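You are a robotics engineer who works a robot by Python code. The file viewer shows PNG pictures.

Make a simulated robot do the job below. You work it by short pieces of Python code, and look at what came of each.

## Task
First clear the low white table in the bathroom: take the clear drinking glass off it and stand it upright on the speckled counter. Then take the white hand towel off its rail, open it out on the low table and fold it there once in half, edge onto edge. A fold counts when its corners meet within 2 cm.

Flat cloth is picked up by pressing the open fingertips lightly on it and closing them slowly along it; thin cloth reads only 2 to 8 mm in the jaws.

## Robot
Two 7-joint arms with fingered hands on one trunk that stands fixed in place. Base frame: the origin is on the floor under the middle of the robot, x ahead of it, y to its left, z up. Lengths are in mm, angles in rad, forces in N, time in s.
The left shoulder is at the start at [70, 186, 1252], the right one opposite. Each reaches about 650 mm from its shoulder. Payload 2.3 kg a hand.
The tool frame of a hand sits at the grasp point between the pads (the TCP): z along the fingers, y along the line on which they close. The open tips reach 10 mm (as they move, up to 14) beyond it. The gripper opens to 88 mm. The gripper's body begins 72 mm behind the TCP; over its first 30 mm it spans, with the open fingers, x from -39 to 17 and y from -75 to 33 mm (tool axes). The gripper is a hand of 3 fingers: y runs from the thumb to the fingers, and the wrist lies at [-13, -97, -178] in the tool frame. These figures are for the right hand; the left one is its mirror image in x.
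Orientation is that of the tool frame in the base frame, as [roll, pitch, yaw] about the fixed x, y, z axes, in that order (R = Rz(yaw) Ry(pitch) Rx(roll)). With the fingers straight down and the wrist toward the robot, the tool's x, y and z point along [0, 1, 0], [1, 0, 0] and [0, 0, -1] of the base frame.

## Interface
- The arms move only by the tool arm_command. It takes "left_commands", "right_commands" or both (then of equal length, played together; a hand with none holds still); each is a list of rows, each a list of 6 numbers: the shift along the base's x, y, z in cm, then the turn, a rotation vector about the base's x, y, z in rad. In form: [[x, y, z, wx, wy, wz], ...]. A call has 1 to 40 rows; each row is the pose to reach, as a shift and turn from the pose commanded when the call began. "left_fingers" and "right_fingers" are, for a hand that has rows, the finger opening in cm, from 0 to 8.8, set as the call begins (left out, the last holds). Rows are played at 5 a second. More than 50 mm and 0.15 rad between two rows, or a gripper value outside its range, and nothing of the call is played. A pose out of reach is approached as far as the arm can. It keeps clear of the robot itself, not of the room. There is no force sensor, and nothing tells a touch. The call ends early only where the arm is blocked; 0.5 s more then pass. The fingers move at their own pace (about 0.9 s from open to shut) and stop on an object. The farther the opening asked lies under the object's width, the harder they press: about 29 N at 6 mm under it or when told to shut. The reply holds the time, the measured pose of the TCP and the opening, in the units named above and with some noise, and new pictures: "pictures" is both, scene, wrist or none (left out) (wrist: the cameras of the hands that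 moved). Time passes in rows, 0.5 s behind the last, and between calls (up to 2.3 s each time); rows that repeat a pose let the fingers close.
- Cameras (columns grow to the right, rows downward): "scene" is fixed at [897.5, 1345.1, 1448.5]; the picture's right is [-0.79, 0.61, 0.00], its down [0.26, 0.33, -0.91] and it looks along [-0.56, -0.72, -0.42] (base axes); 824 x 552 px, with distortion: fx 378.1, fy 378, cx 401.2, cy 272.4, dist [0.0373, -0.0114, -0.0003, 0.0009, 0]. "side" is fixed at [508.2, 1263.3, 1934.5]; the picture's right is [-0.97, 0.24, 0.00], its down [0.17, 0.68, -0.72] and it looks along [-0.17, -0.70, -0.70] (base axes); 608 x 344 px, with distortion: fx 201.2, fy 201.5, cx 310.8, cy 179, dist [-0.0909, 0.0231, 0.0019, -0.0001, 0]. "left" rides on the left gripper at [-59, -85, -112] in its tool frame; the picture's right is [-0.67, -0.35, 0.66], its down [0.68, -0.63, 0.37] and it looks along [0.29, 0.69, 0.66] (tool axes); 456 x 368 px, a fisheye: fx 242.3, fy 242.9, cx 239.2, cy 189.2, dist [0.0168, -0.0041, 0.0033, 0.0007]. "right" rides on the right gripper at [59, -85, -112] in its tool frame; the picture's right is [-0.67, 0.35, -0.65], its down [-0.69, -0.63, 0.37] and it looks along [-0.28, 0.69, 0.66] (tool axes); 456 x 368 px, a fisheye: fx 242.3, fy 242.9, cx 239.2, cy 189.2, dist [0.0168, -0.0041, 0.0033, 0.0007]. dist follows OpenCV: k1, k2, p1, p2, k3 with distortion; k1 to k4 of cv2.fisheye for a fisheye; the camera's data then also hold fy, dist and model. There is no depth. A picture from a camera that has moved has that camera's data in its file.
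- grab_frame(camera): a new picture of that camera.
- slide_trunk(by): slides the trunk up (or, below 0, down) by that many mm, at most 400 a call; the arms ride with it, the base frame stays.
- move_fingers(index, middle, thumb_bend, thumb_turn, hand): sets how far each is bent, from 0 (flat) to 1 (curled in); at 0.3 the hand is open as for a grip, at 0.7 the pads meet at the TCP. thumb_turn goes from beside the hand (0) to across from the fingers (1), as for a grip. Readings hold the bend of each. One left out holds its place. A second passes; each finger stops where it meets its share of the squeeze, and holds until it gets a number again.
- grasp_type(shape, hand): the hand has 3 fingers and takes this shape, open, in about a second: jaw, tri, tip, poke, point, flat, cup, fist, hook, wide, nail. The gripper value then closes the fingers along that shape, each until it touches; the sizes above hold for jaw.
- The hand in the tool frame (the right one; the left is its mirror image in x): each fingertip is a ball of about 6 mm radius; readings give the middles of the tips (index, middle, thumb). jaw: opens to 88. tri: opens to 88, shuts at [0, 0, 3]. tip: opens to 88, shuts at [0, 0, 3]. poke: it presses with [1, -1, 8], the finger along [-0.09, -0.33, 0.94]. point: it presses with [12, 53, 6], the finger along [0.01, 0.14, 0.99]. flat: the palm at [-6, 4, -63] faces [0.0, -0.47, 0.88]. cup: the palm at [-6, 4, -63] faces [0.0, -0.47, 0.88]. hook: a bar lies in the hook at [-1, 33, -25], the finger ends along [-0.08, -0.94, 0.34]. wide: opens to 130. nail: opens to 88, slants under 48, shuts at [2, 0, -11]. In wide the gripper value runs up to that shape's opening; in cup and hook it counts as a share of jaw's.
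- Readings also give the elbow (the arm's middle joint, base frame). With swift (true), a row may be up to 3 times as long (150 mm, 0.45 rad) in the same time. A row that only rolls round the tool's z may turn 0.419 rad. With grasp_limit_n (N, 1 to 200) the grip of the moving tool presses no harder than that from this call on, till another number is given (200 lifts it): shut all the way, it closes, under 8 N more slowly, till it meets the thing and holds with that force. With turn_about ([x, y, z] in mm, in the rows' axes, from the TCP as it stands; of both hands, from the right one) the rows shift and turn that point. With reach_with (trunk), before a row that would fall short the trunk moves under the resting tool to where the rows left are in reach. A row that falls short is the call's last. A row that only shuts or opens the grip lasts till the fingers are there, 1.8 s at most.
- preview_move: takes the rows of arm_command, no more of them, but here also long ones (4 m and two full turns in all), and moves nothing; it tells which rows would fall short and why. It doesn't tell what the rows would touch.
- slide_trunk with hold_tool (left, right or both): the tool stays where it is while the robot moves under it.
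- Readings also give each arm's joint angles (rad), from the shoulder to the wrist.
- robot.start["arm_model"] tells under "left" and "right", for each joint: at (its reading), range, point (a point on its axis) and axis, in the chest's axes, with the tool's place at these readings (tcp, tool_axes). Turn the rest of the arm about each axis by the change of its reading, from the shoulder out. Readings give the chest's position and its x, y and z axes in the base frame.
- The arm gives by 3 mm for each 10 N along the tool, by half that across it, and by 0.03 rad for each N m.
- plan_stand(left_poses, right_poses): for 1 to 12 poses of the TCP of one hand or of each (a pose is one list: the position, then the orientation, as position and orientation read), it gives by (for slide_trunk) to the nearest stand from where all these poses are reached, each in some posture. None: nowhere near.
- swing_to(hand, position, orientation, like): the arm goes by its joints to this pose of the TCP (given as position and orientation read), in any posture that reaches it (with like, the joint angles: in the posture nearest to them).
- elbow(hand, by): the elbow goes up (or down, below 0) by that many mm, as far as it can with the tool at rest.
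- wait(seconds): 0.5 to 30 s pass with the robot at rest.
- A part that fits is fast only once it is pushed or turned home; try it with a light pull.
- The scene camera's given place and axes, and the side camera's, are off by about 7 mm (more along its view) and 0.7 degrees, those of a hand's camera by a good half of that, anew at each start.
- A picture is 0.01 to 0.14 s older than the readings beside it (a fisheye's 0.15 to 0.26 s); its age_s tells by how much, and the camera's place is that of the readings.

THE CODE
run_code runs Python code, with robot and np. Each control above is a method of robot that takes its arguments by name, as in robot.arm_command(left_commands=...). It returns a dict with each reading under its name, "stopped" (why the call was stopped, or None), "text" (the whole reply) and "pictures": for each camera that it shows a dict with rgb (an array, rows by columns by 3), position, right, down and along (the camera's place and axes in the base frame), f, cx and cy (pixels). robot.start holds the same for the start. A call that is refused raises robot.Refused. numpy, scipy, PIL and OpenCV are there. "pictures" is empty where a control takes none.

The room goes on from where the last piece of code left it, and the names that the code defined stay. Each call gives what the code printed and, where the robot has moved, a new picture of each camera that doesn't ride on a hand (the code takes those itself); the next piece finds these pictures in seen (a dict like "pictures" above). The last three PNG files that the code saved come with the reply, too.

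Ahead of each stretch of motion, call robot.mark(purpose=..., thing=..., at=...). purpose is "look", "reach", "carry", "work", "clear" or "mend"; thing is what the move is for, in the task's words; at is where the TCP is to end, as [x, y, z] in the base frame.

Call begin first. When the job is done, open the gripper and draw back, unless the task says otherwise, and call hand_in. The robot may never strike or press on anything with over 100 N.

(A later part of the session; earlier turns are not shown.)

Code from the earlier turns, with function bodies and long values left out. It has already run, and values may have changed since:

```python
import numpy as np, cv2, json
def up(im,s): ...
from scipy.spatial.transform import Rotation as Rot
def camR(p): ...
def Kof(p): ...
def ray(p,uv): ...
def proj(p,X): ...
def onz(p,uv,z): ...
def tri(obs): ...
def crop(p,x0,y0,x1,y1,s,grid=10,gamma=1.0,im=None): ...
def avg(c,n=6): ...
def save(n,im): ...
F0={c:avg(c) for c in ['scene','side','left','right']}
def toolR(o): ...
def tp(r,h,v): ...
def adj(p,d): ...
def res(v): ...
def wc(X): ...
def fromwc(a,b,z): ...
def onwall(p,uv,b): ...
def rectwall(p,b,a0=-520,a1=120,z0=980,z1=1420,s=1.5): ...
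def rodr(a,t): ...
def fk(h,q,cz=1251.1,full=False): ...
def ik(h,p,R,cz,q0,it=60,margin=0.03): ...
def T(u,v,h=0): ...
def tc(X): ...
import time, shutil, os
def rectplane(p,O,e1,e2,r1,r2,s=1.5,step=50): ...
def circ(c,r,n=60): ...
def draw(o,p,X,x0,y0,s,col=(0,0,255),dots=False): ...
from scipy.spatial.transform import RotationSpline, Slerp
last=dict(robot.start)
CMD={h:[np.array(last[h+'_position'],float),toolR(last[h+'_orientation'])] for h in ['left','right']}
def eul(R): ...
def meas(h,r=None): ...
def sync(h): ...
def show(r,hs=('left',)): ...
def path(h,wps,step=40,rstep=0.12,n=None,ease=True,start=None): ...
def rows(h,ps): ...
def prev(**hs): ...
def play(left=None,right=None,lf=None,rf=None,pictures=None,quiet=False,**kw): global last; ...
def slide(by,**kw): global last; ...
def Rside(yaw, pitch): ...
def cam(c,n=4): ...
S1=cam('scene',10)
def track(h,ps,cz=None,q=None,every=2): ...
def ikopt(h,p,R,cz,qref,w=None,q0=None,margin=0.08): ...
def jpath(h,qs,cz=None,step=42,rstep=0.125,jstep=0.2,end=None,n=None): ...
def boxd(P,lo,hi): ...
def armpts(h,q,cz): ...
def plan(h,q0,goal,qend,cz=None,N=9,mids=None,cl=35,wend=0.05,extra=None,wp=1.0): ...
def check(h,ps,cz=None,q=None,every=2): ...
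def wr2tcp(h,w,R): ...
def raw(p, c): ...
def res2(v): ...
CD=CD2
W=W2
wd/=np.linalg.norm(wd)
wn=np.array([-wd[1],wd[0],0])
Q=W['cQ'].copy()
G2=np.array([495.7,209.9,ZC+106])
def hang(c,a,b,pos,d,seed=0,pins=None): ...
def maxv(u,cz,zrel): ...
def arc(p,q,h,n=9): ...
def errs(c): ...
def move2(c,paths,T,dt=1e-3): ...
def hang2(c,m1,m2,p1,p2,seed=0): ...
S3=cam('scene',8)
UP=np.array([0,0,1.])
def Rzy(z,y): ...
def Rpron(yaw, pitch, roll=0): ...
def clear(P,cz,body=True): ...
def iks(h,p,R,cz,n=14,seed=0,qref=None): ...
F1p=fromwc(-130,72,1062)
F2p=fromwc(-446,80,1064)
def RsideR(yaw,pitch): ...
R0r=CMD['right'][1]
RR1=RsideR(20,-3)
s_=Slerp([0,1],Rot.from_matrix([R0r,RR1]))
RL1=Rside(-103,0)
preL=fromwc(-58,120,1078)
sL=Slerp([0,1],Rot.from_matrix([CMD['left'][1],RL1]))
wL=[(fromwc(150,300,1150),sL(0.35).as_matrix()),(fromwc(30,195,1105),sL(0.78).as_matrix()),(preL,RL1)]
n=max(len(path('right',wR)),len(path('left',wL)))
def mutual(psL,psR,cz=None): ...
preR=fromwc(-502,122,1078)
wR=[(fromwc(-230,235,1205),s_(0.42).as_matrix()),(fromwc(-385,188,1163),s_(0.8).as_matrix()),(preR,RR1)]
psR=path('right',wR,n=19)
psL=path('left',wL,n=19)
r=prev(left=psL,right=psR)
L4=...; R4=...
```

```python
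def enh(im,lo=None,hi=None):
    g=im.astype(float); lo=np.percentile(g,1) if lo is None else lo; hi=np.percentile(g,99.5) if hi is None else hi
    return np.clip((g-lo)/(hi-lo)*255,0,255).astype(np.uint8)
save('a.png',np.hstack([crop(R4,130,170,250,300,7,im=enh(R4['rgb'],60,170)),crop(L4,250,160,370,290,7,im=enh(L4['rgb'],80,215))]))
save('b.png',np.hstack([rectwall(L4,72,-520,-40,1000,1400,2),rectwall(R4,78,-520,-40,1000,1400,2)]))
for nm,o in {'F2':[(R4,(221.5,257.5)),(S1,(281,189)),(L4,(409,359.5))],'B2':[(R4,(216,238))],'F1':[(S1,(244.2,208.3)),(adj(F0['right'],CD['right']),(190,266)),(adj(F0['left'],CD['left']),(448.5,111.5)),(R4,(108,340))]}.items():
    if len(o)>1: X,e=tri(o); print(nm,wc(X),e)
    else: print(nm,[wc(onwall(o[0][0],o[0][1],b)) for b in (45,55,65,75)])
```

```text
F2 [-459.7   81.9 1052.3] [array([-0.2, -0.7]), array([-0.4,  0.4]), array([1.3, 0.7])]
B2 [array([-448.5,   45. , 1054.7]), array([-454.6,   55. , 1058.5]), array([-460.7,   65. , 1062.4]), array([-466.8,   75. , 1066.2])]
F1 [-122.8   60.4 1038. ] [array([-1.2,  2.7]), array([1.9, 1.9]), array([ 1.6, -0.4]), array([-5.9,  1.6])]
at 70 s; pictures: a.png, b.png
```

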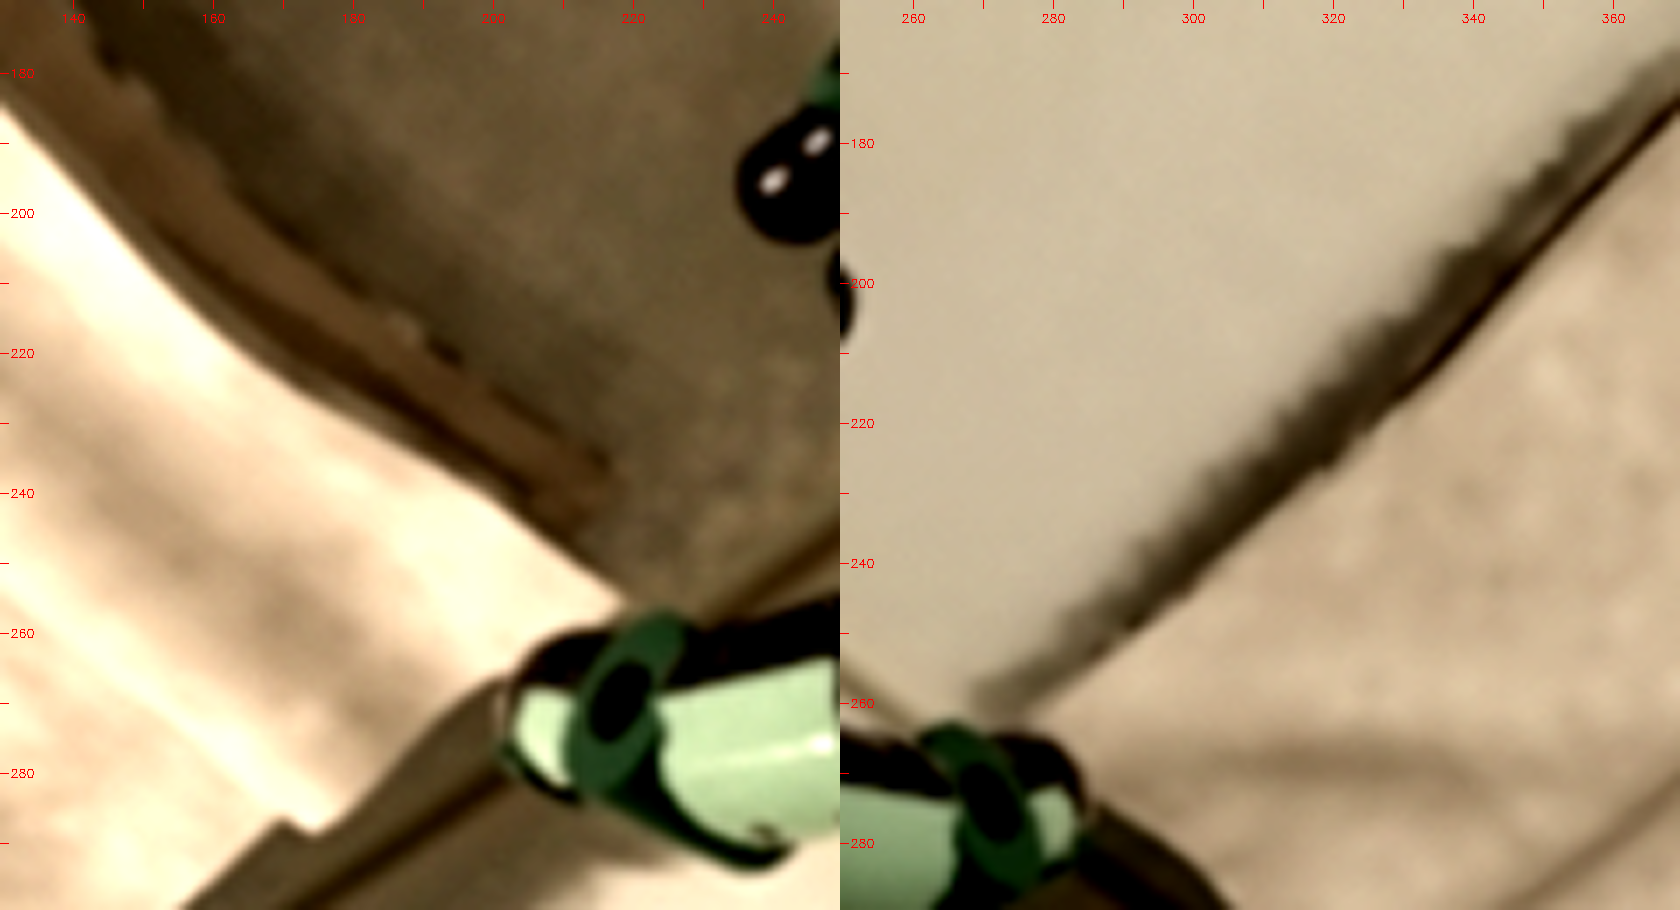

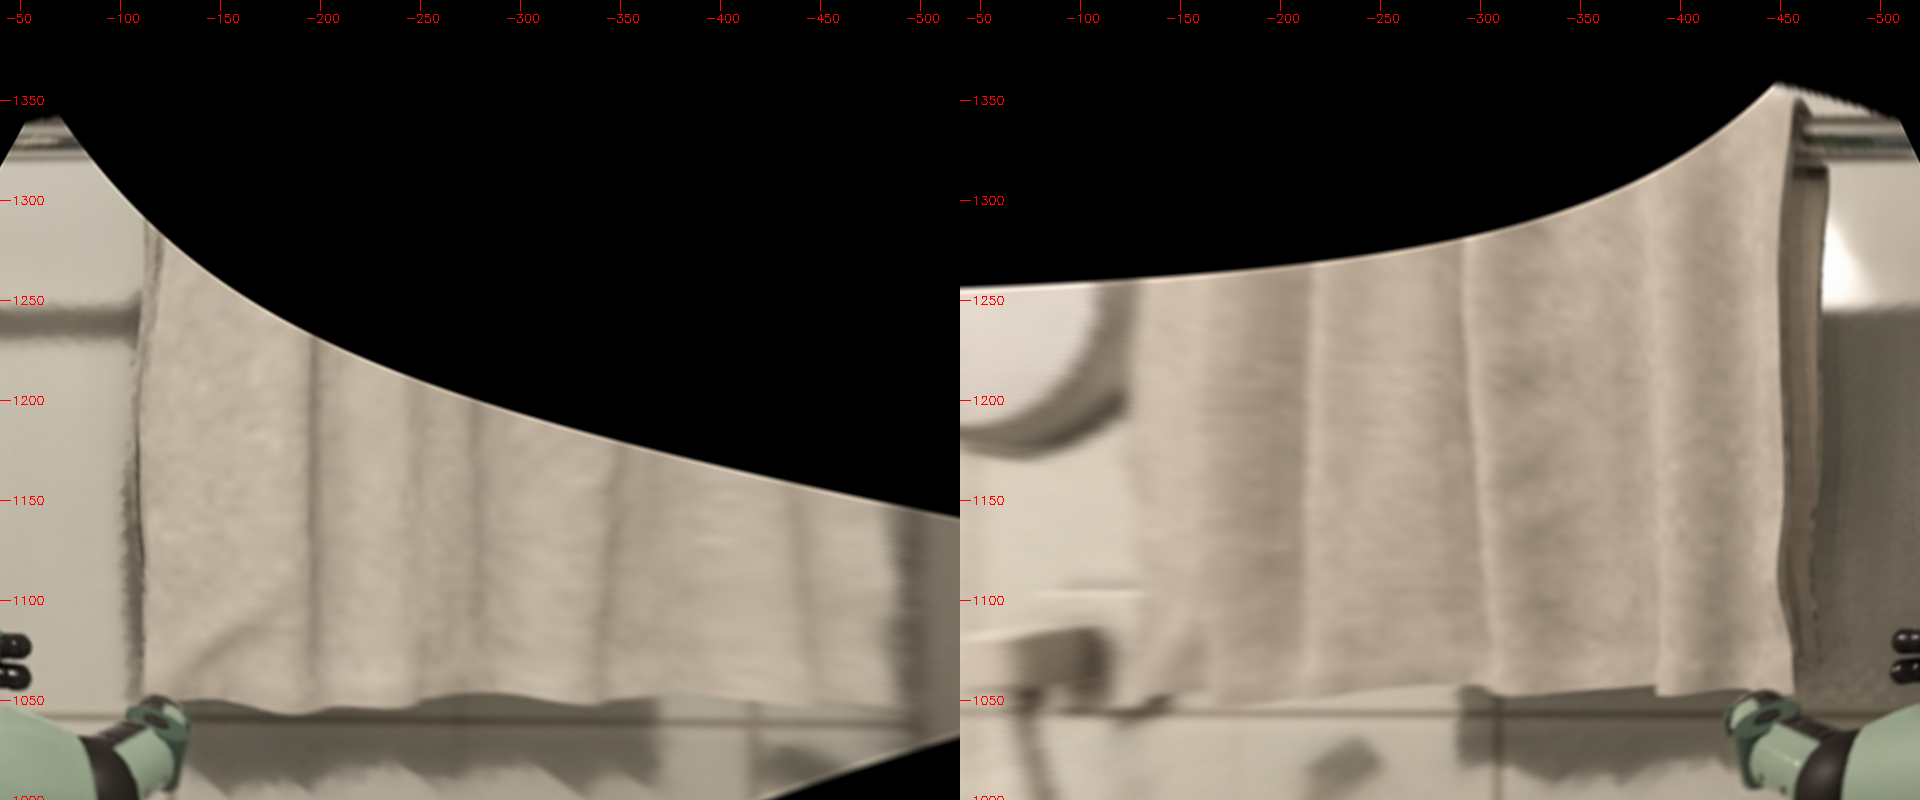

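```python
def rw(p,b,a0,a1,z0,z1,s,lo,hi):
    A,Z=np.meshgrid(np.arange(a1,a0,-1/s),np.arange(z1,z0,-1/(s/2)))
    X=Q+A[...,None]*wd+b*wn+Z[...,None]*UP
    uv=proj(p,X.reshape(-1,3)).reshape(*A.shape,2).astype(np.float32)
    o=enh(cv2.remap(p['rgb'],uv[...,0],uv[...,1],cv2.INTER_CUBIC),lo,hi)
    for a in range(-500,a1,10):
        x=int((a1-a)*s); cv2.line(o,(x,0),(x,10),(255,0,0))
        if a%20==0: cv2.putText(o,str(a),(x-15,22),0,.4,(255,0,0))
    for z in range(1000,z1,50):
        y=int((z1-z)*s/2); cv2.line(o,(0,y),(10,y),(255,0,0)); cv2.putText(o,str(z),(12,y+4),0,.4,(255,0,0))
    return o
S1n=adj(raw(S3,'scene'),CD['scene'])
save('a.png',np.hstack([rw(S3,72,-150,-60,1030,1360,5,60,220),rw(L4,72,-150,-60,1030,1360,5,80,220),rw(R4,72,-500,-410,1030,1360,5,60,210),rw(S3,72,-510,-420,1030,1360,5,60,220)]))
print(wc(S3['position']),wc(L4['position']),wc(R4['position'])); print(last['left_fingertips'],last['right_fingertips'])
```

```text
[1307.   859.3 1456.2] [   0.4  249.5 1138.9] [-569.8  243.9 1131. ]
[[-5.1, 29.2, 3.6], [8.7, 28.9, 3.4], [-0.1, -29.3, 2.1]] [[4.5, 28.8, 3.4], [-8.4, 29.5, 3.7], [-0.3, -30.0, 2.8]]
at 70 s; pictures: a.png
```

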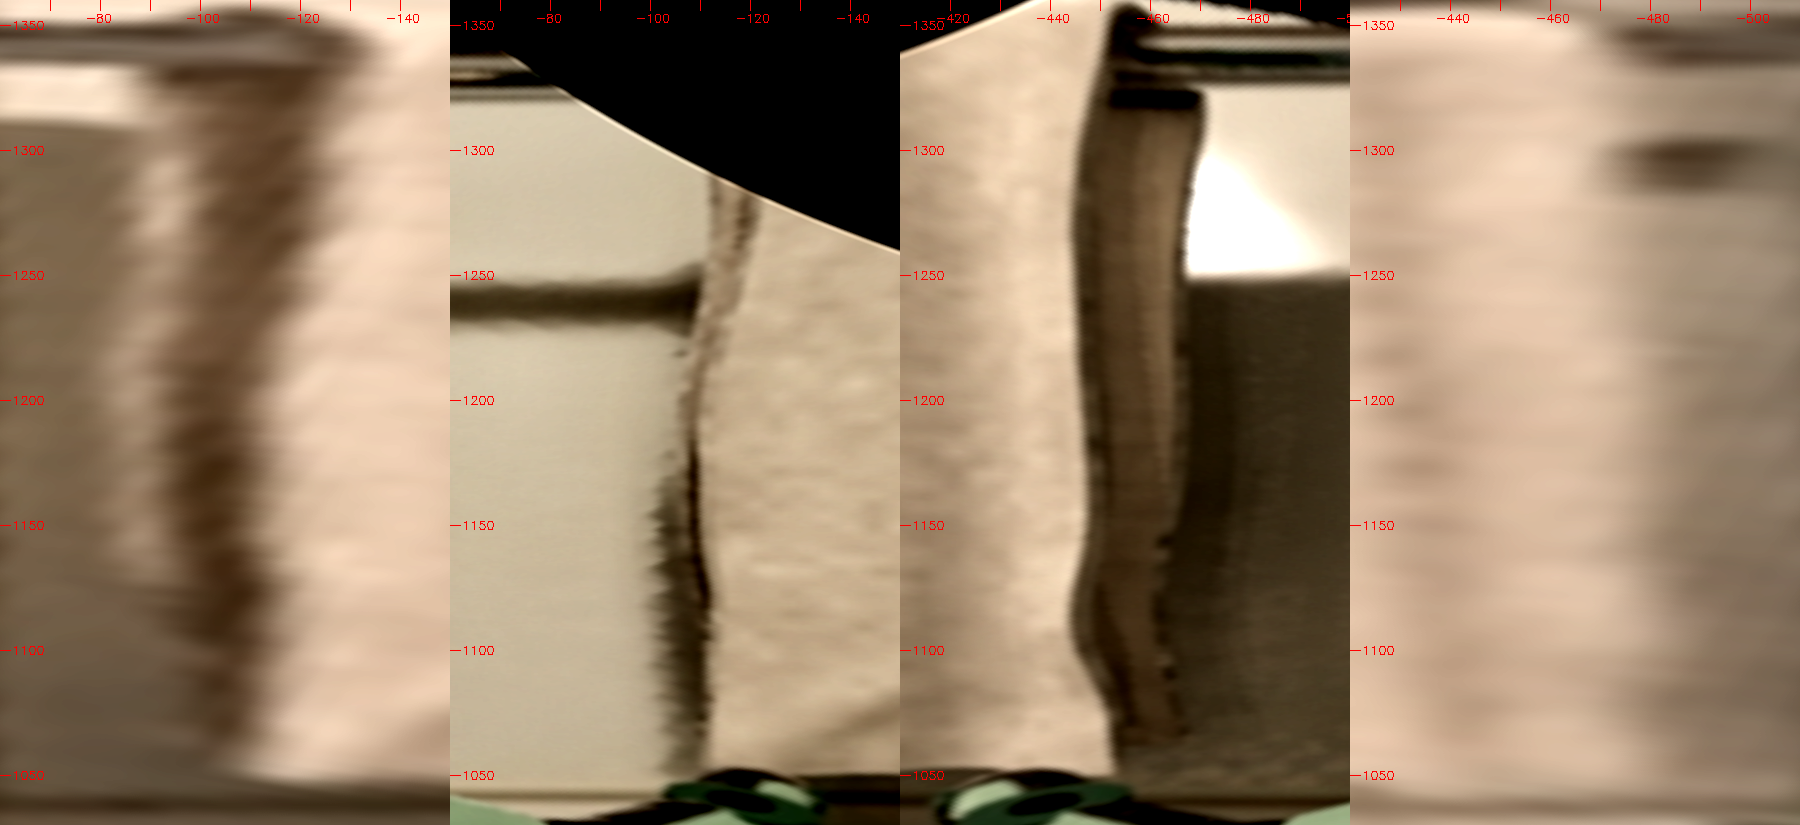

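```python
sync('left'); sync('right')
def byfing(h,F,R): return np.array(F)-R@np.mean(last[h+'_fingertips'][:2],0)
wL=[(byfing('left',fromwc(*x),RL1),RL1) for x in [(-80,64,1150),(-100,62,1162),(-124,63,1155),(-128,67,1110),(-129,71,1064)]]
wR=[(byfing('right',fromwc(*x),RR1),RR1) for x in [(-495,76,1108),(-470,71,1116),(-438,71,1113),(-439,73,1090),(-443,75,1066)]]
def multi(h,wps,ns):
    out=[];stt=tuple(CMD[h])
    for w,n in zip(wps,ns): out+=path(h,[w],n=n,ease=False,start=stt); stt=w
    return out
ns_=[3,2,3,3,3]; psL=multi('left',wL,ns_); psR=multi('right',wR,ns_)
r=prev(left=psL,right=psR); check('right',psR,every=3); check('left',psL,every=3)
if 'every row' in r['text']:
    robot.mark(purpose='reach',thing='white hand towel',at=list(map(float,wL[-1][0])))
    play(left=psL,right=psR)
    L5=cam('left'); R5=cam('right'); S5=cam('scene')
    save('a.png',np.hstack([crop(L5,150,60,420,330,3.5),crop(R5,60,60,330,330,3.5)])); save('b.png',crop(S5,210,115,330,235,8))
```

```text
every row is in reach
left fingertips at the last pose, as now bent (base frame): [[456.0, -222.0, 1070.0], [456.0, -222.0, 1056.0], [400.0, -208.0, 1065.0]]
right fingertips at the last pose, as now bent (base frame): [[230.0, -444.0, 1072.0], [231.0, -444.0, 1058.0], [211.0, -390.0, 1067.0]]
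1 [ 167. -456. 1090.] [2.71, 2.37, 2.15, 2.05, -1.46, -1.55, 1.36] e 0 0.00 elb [  -4. -359.  868.] clear 33 (2)
4 [ 194. -448. 1114.] [2.68, 2.29, 2.1, 2.1, -1.52, -1.49, 1.5] e 0 0.00 elb [  -0. -372.  884.] clear 6 (2)
7 [ 219. -425. 1116.] [2.68, 2.29, 2.01, 2.24, -1.59, -1.42, 1.63] e 0 0.00 elb [   2. -372.  883.] clear -15 (0)
10 [ 225. -417. 1099.] [2.71, 2.37, 1.95, 2.31, -1.6, -1.38, 1.63] e 0 0.00 elb [   1. -361.  868.] clear -25 (0)
13 [ 222. -418. 1076.] [2.75, 2.49, 1.92, 2.34, -1.58, -1.36, 1.54] e 0 0.00 elb [  -0. -342.  847.] clear -22 (0)
14 [ 220. -418. 1068.] [2.77, 2.52, 1.91, 2.35, -1.57, -1.36, 1.5] e 0 0.00 elb [  -0. -336.  841.] clear -21 (0)
min clear -25
1 [ 470. -154. 1104.] [1.57, 0.15, 2.01, 1.24, -1.5, -0.42, 1.36] e 0 0.00 elb [ 300.  200. 1010.] clear 40 (2)
4 [ 462. -191. 1158.] [1.74, -0.05, 2.05, 0.98, -1.45, -0.49, 1.36] e 0 0.00 elb [ 293.  155. 1050.] clear 3 (2)
7 [ 444. -210. 1159.] [1.79, -0.06, 1.96, 1.04, -1.55, -0.43, 1.56] e 0 0.00 elb [ 290.  150. 1058.] clear -9 (2)
10 [ 435. -216. 1127.] [1.75, -0.01, 1.85, 1.2, -1.78, -0.33, 1.84] e 0 0.00 elb [ 294.  162. 1047.] clear -9 (0)
13 [ 430. -214. 1081.] [1.59, 0.03, 1.85, 1.33, -2.12, -0.31, 2.05] e 0 0.00 elb [ 300.  171. 1012.] clear -11 (0)
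14 [ 429. -214. 1066.] [1.53, 0.04, 1.86, 1.37, -2.2, -0.32, 2.08] e 0 0.00 elb [300. 173. 998.] clear -11 (0)
min clear -11
left p [ 429.  -212.4 1063.5] err [-0.2  1.2 -2.3] rot err 0.007 w 45.1 q [1.506, 0.058, 1.881, 1.401, -2.211, -0.325, 2.072] elbow [297.4, 181.1, 993.5]
right p [ 219.7 -416.7 1066. ] err [-0.7  1.8 -1.8] rot err 0.006 w 45.5 q [2.723, 2.555, 1.932, 2.36, -1.532, -1.323, 1.499] elbow [-9.7, -330.0, 842.9]
t 74.3 chest [3.3, -3.3, 1000.0] stopped None
at 74 s; pictures: scene, side, a.png, b.png
```

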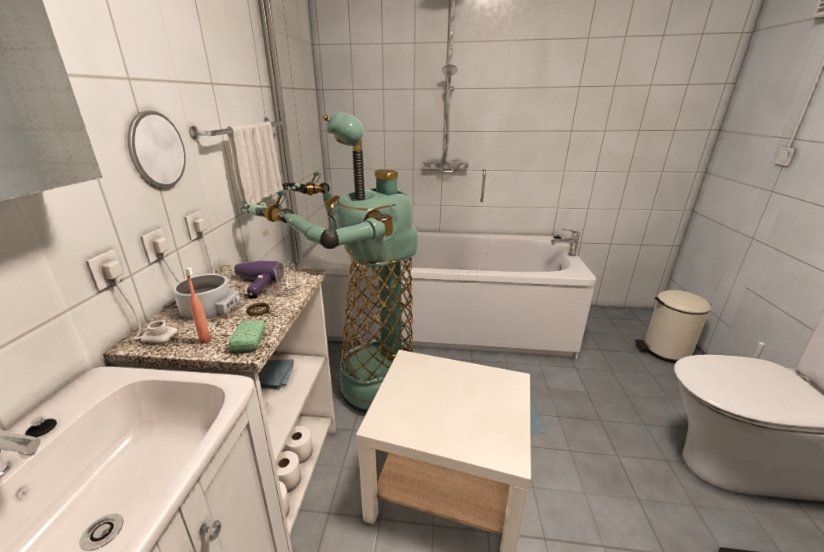

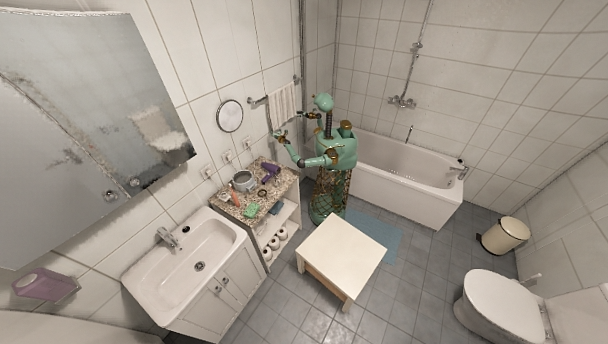

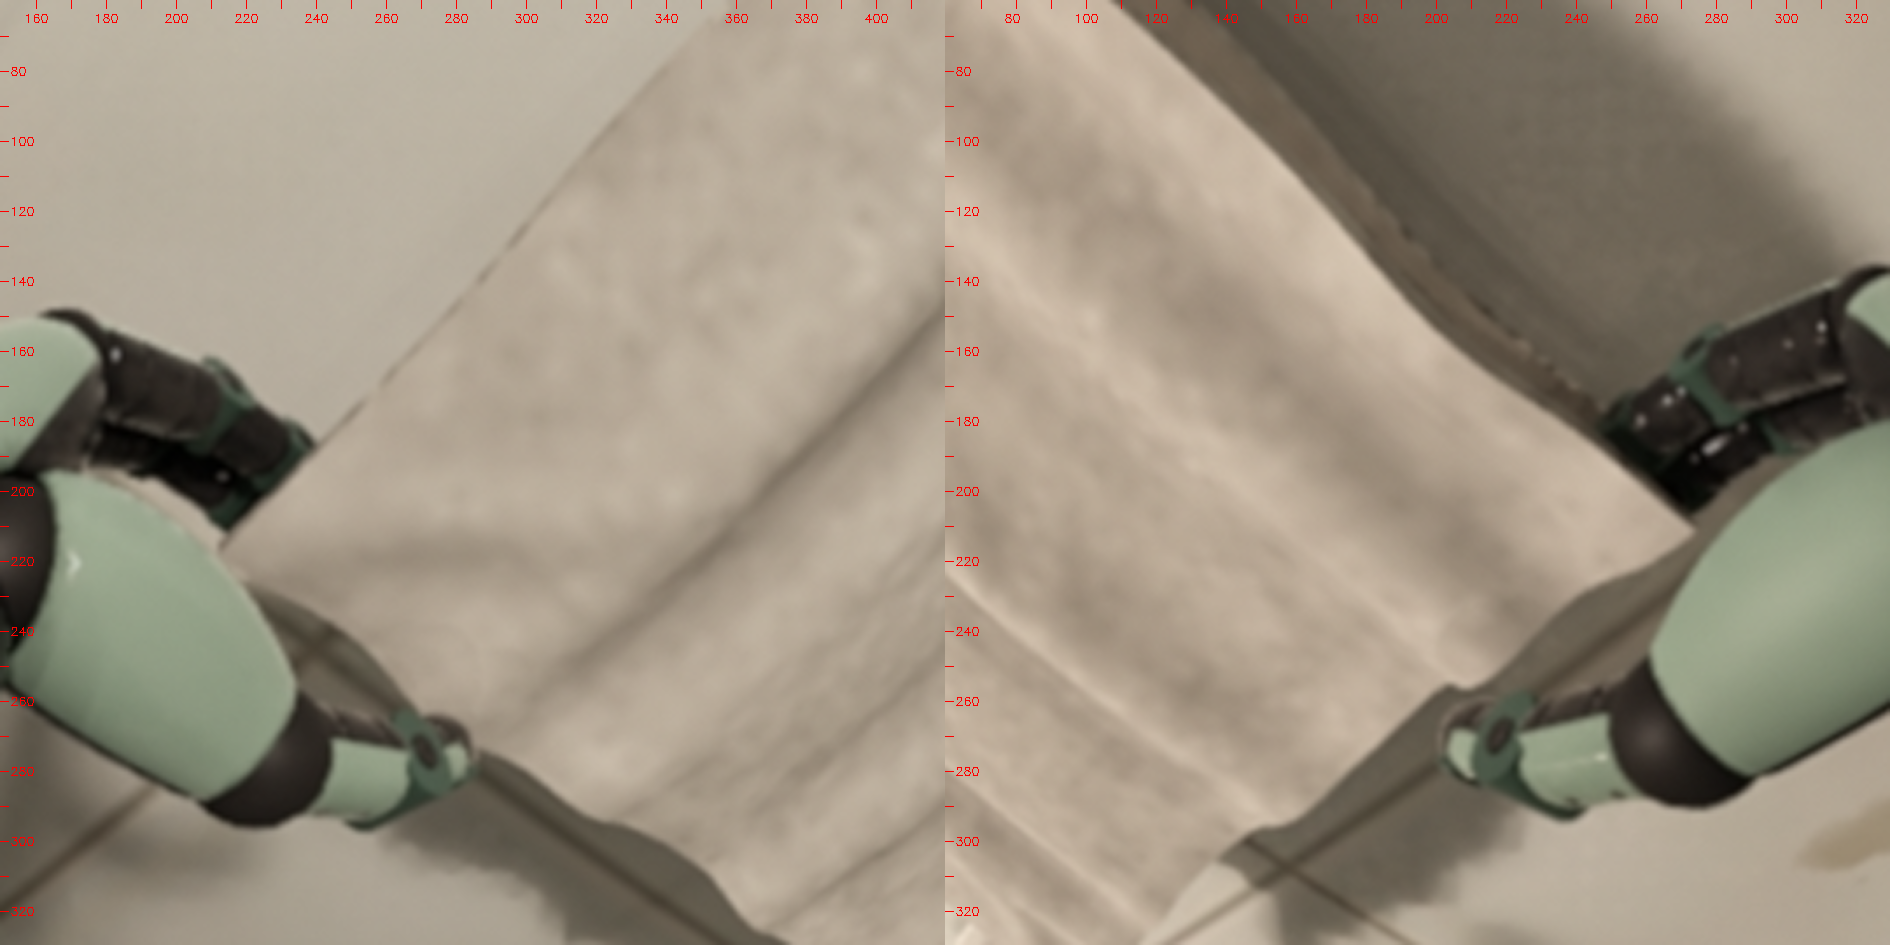

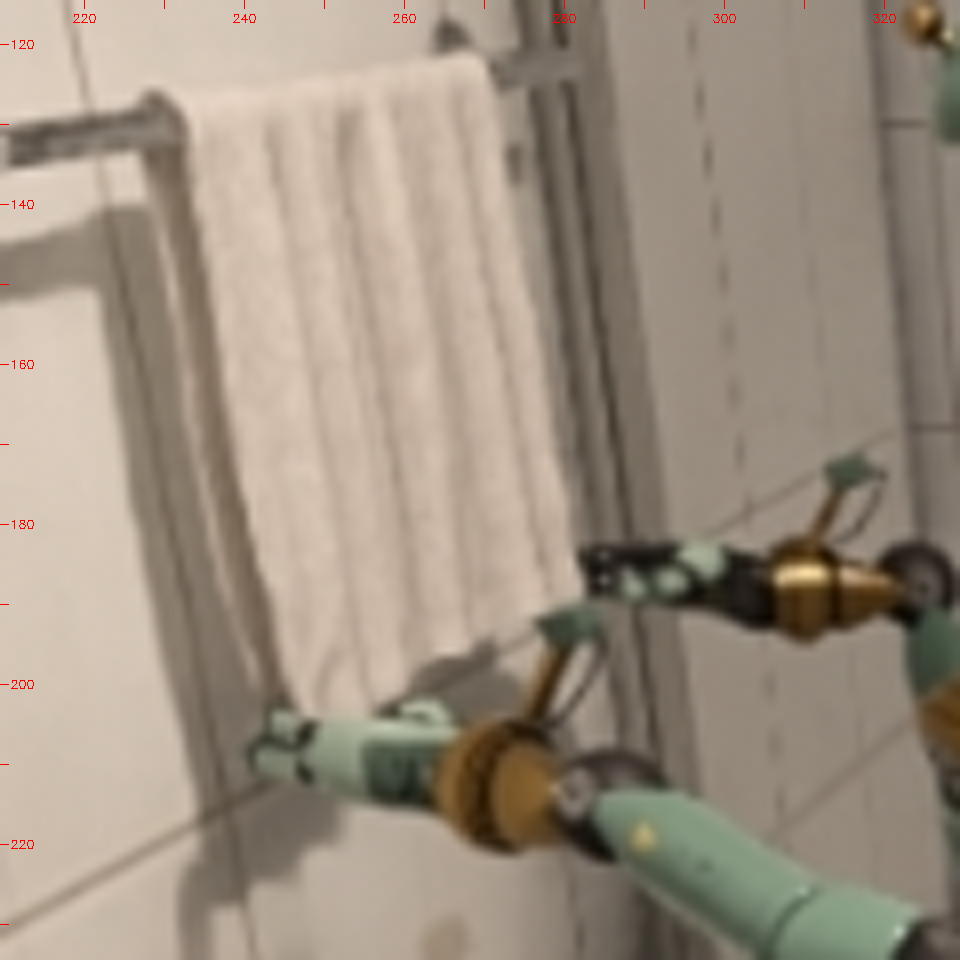

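```python
play(left=[tuple(CMD['left'])]*2,right=[tuple(CMD['right'])]*2,lf=0,rf=0)
print(last['left_fingertips'],last['right_fingertips'])
L6=cam('left'); R6=cam('right'); S6=cam('scene')
save('a.png',np.hstack([crop(L6,150,60,420,330,3.5),crop(R6,60,60,330,330,3.5)])); save('b.png',crop(S6,210,115,330,235,8))
```

```text
left p [ 428.9 -212.6 1063.6] err [-0.3  1.  -2.2] rot err 0.007 w 0.1 q [1.508, 0.056, 1.881, 1.401, -2.211, -0.325, 2.072] elbow [297.4, 181.1, 993.5]
right p [ 219.7 -416.8 1066.1] err [-0.7  1.7 -1.7] rot err 0.006 w 0.0 q [2.723, 2.555, 1.932, 2.36, -1.534, -1.323, 1.497] elbow [-9.7, -330.0, 842.9]
t 76.9 chest [3.3, -3.4, 1000.0] stopped None
[[-5.4, 2.1, 3.9], [9.7, -1.0, 3.3], [0.1, -8.4, 4.9]] [[5.0, 0.9, 3.0], [-8.5, 0.5, 4.2], [1.0, -6.3, 3.1]]
at 78 s; pictures: scene, side, a.png, b.png
```

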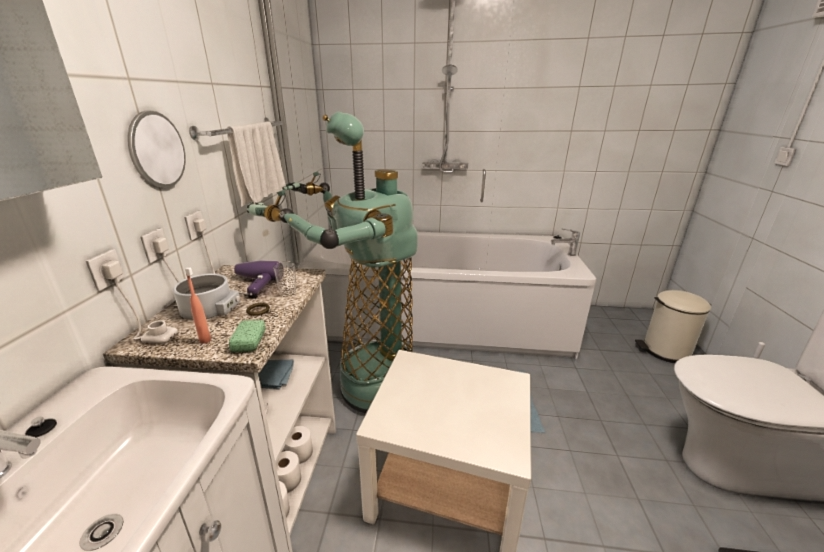

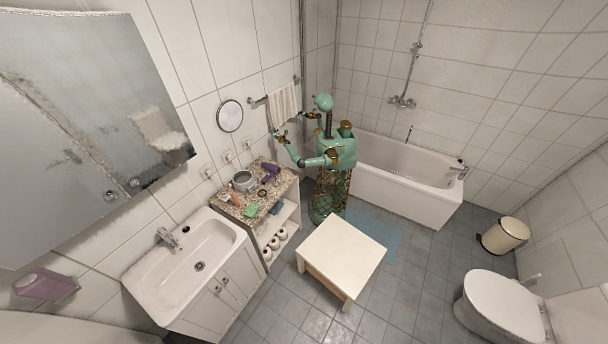

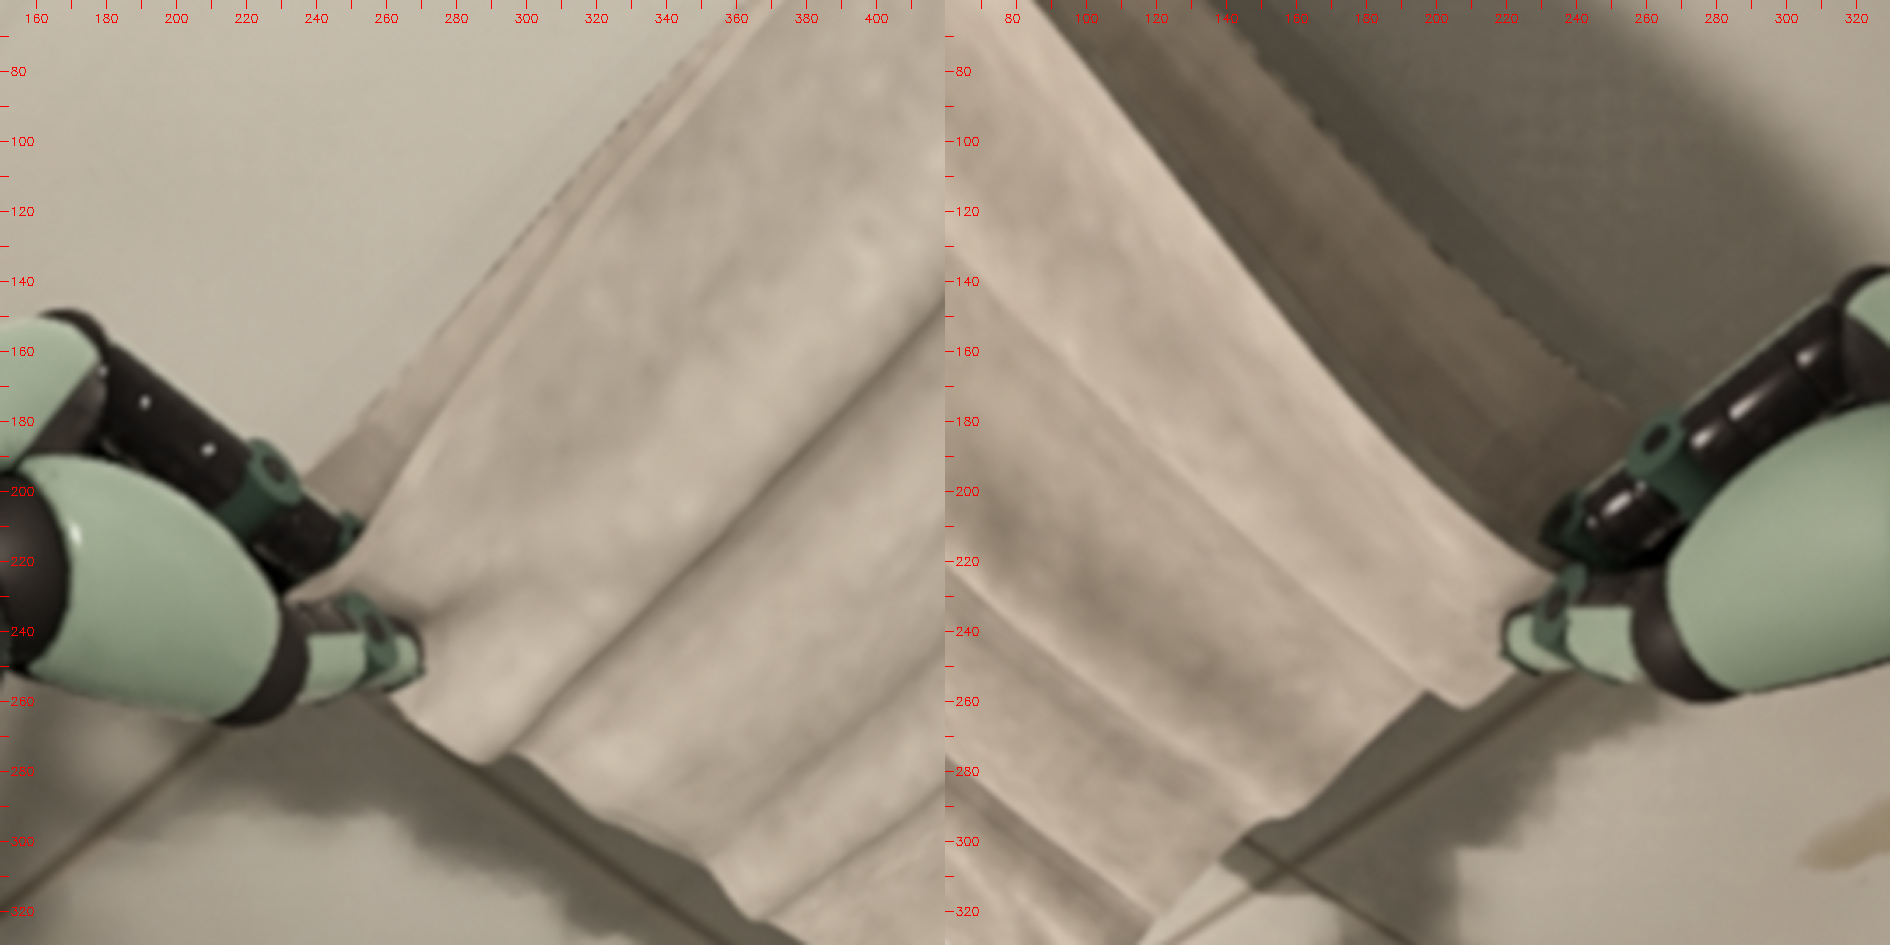

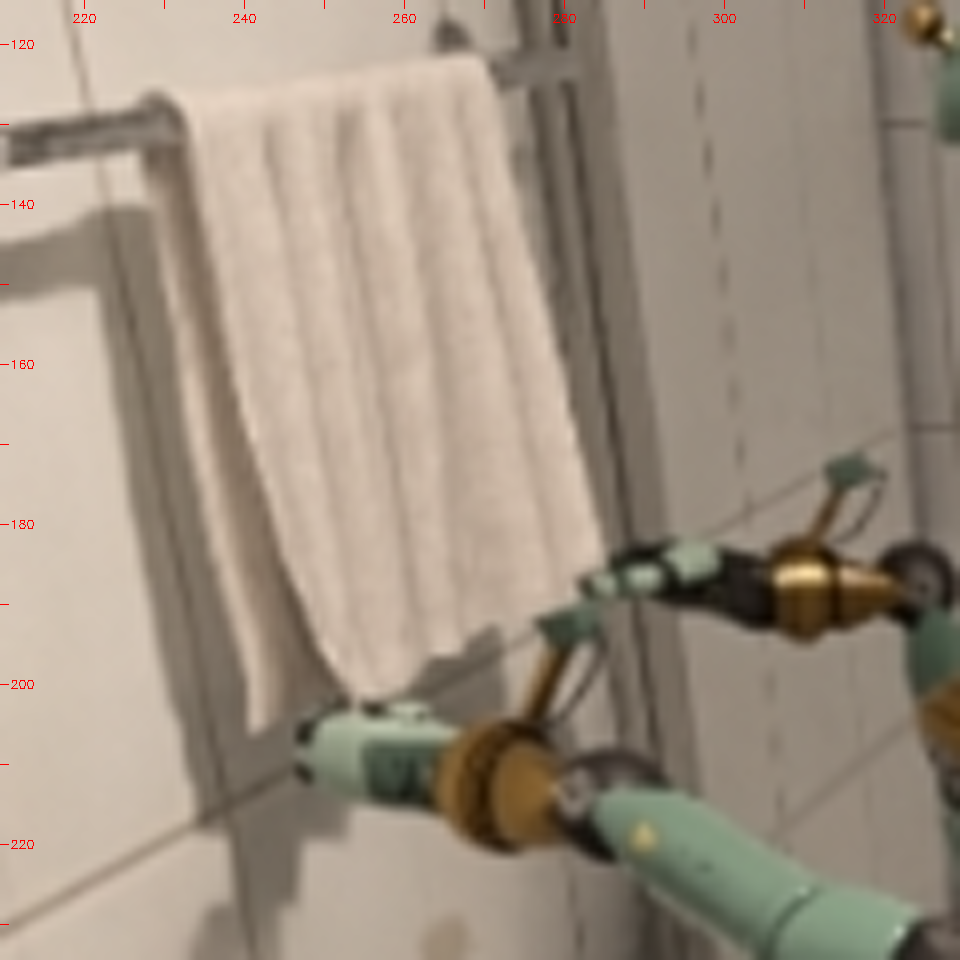

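```python
s=open('clothsim.py').read()
s=s.replace("        if pp is not None: x[s.pin]=pp\n        s.v=","""        if getattr(s,'rail',None) is not None:
            o,e,mu=s.rail; a=np.clip((x-o)@e,-620,15); d=x-o-a[:,None]*e; n=np.sqrt((d*d).sum(1))+1e-9; ok=n<22
            if ok.any():
                nn=d[ok]/n[ok,None]; pen=22-n[ok]; rel=(x-x0)[ok]; rel-=nn*(rel*nn).sum(1)[:,None]; rn=np.linalg.norm(rel,axis=1)+1e-12
                x[ok]+=nn*pen[:,None]-rel*np.minimum(1,mu*pen/rn)[:,None]
            b=(x-o)@np.array([-e[1],e[0],0])+62; x-=np.minimum(b,0)[:,None]*np.array([-e[1],e[0],0])
        if pp is not None: x[s.pin]=pp
        s.v=""")
open('clothsim.py','w').write(s); ns={}; exec(s,ns); Cloth=ns['Cloth']
def railcloth(mu,cc=18,comp=0.05):
    c=Cloth(L=600,c=cc,comp=comp); c.table=False; c.rail=(fromwc(0,64,1335),wd,mu)
    sN=c.m[:,1]-300; r=22.5; th=np.clip(sN/r,-np.pi/2,np.pi/2); ex=sN-th*r
    c.x=Q+np.outer(-462+c.m[:,0],wd)+np.outer(64+r*np.sin(th),wn)+np.outer(1335+r*np.cos(th)-np.abs(ex),UP)
    c.grab([c.near(0,600),c.near(350,600)]); move2(c,[[fromwc(-455,100,1075)],[fromwc(-120,100,1075)]],0.5); return c
def wimg(c,txt=''):
    im=np.full((420,420,3),90,np.uint8); f=lambda X: np.round(np.c_[(600-X[:,1])*0.35,(750-X[:,0])*0.35]).astype(np.int32)
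    cv2.fillConvexPoly(im,f(np.array([W[k] for k in ['cP','cQ','cR','cS']])),(140,120,90)); cv2.polylines(im,[f(np.array([fromwc(15,64,0),fromwc(-620,64,0)]))],False,(255,255,0),2)
    cv2.polylines(im,[f(circ(G2,33))],True,(0,255,255)); cv2.polylines(im,[f(circ([0,0,0],140))],True,(0,255,0))
    for t in c.tr: cv2.polylines(im,[f(c.x[t])],True,(255,240,220))
    cv2.putText(im,txt+' zmin %.0f'%c.x[:,2].min(),(4,14),0,.45,(255,255,255)); return im
def pair(pr,yaw,d=335): pr=np.array(pr,float); return pr,pr+d*np.array([np.cos(np.radians(yaw)),np.sin(np.radians(yaw)),0])
t0=time.time(); rws=[]
for mu in (0.3,0.8):
    c=railcloth(mu); ims=[]
    for stg,T_ in [([pair(fromwc(-445,150,1200),47),pair(fromwc(-425,215,1340),50)],1.5),([pair(fromwc(-425,215,1620),50)],1.8),([pair([190,-150,1640],60),pair([235,-20,1640],68)],1.5),([pair([255,100,1630],66)],0.8),([pair([250,230,1600],58)],0.8)]:
        move2(c,[[a for a,b in stg],[b for a,b in stg]],T_); c.run(0.2); ims.append(wimg(c,'mu %.1f'%mu))
    rws.append(np.hstack(ims[1:])); print(time.time()-t0)
save('a.png',np.vstack(rws))
```

```text
6.741115093231201
14.21653127670288
at 78 s; pictures: a.png
```

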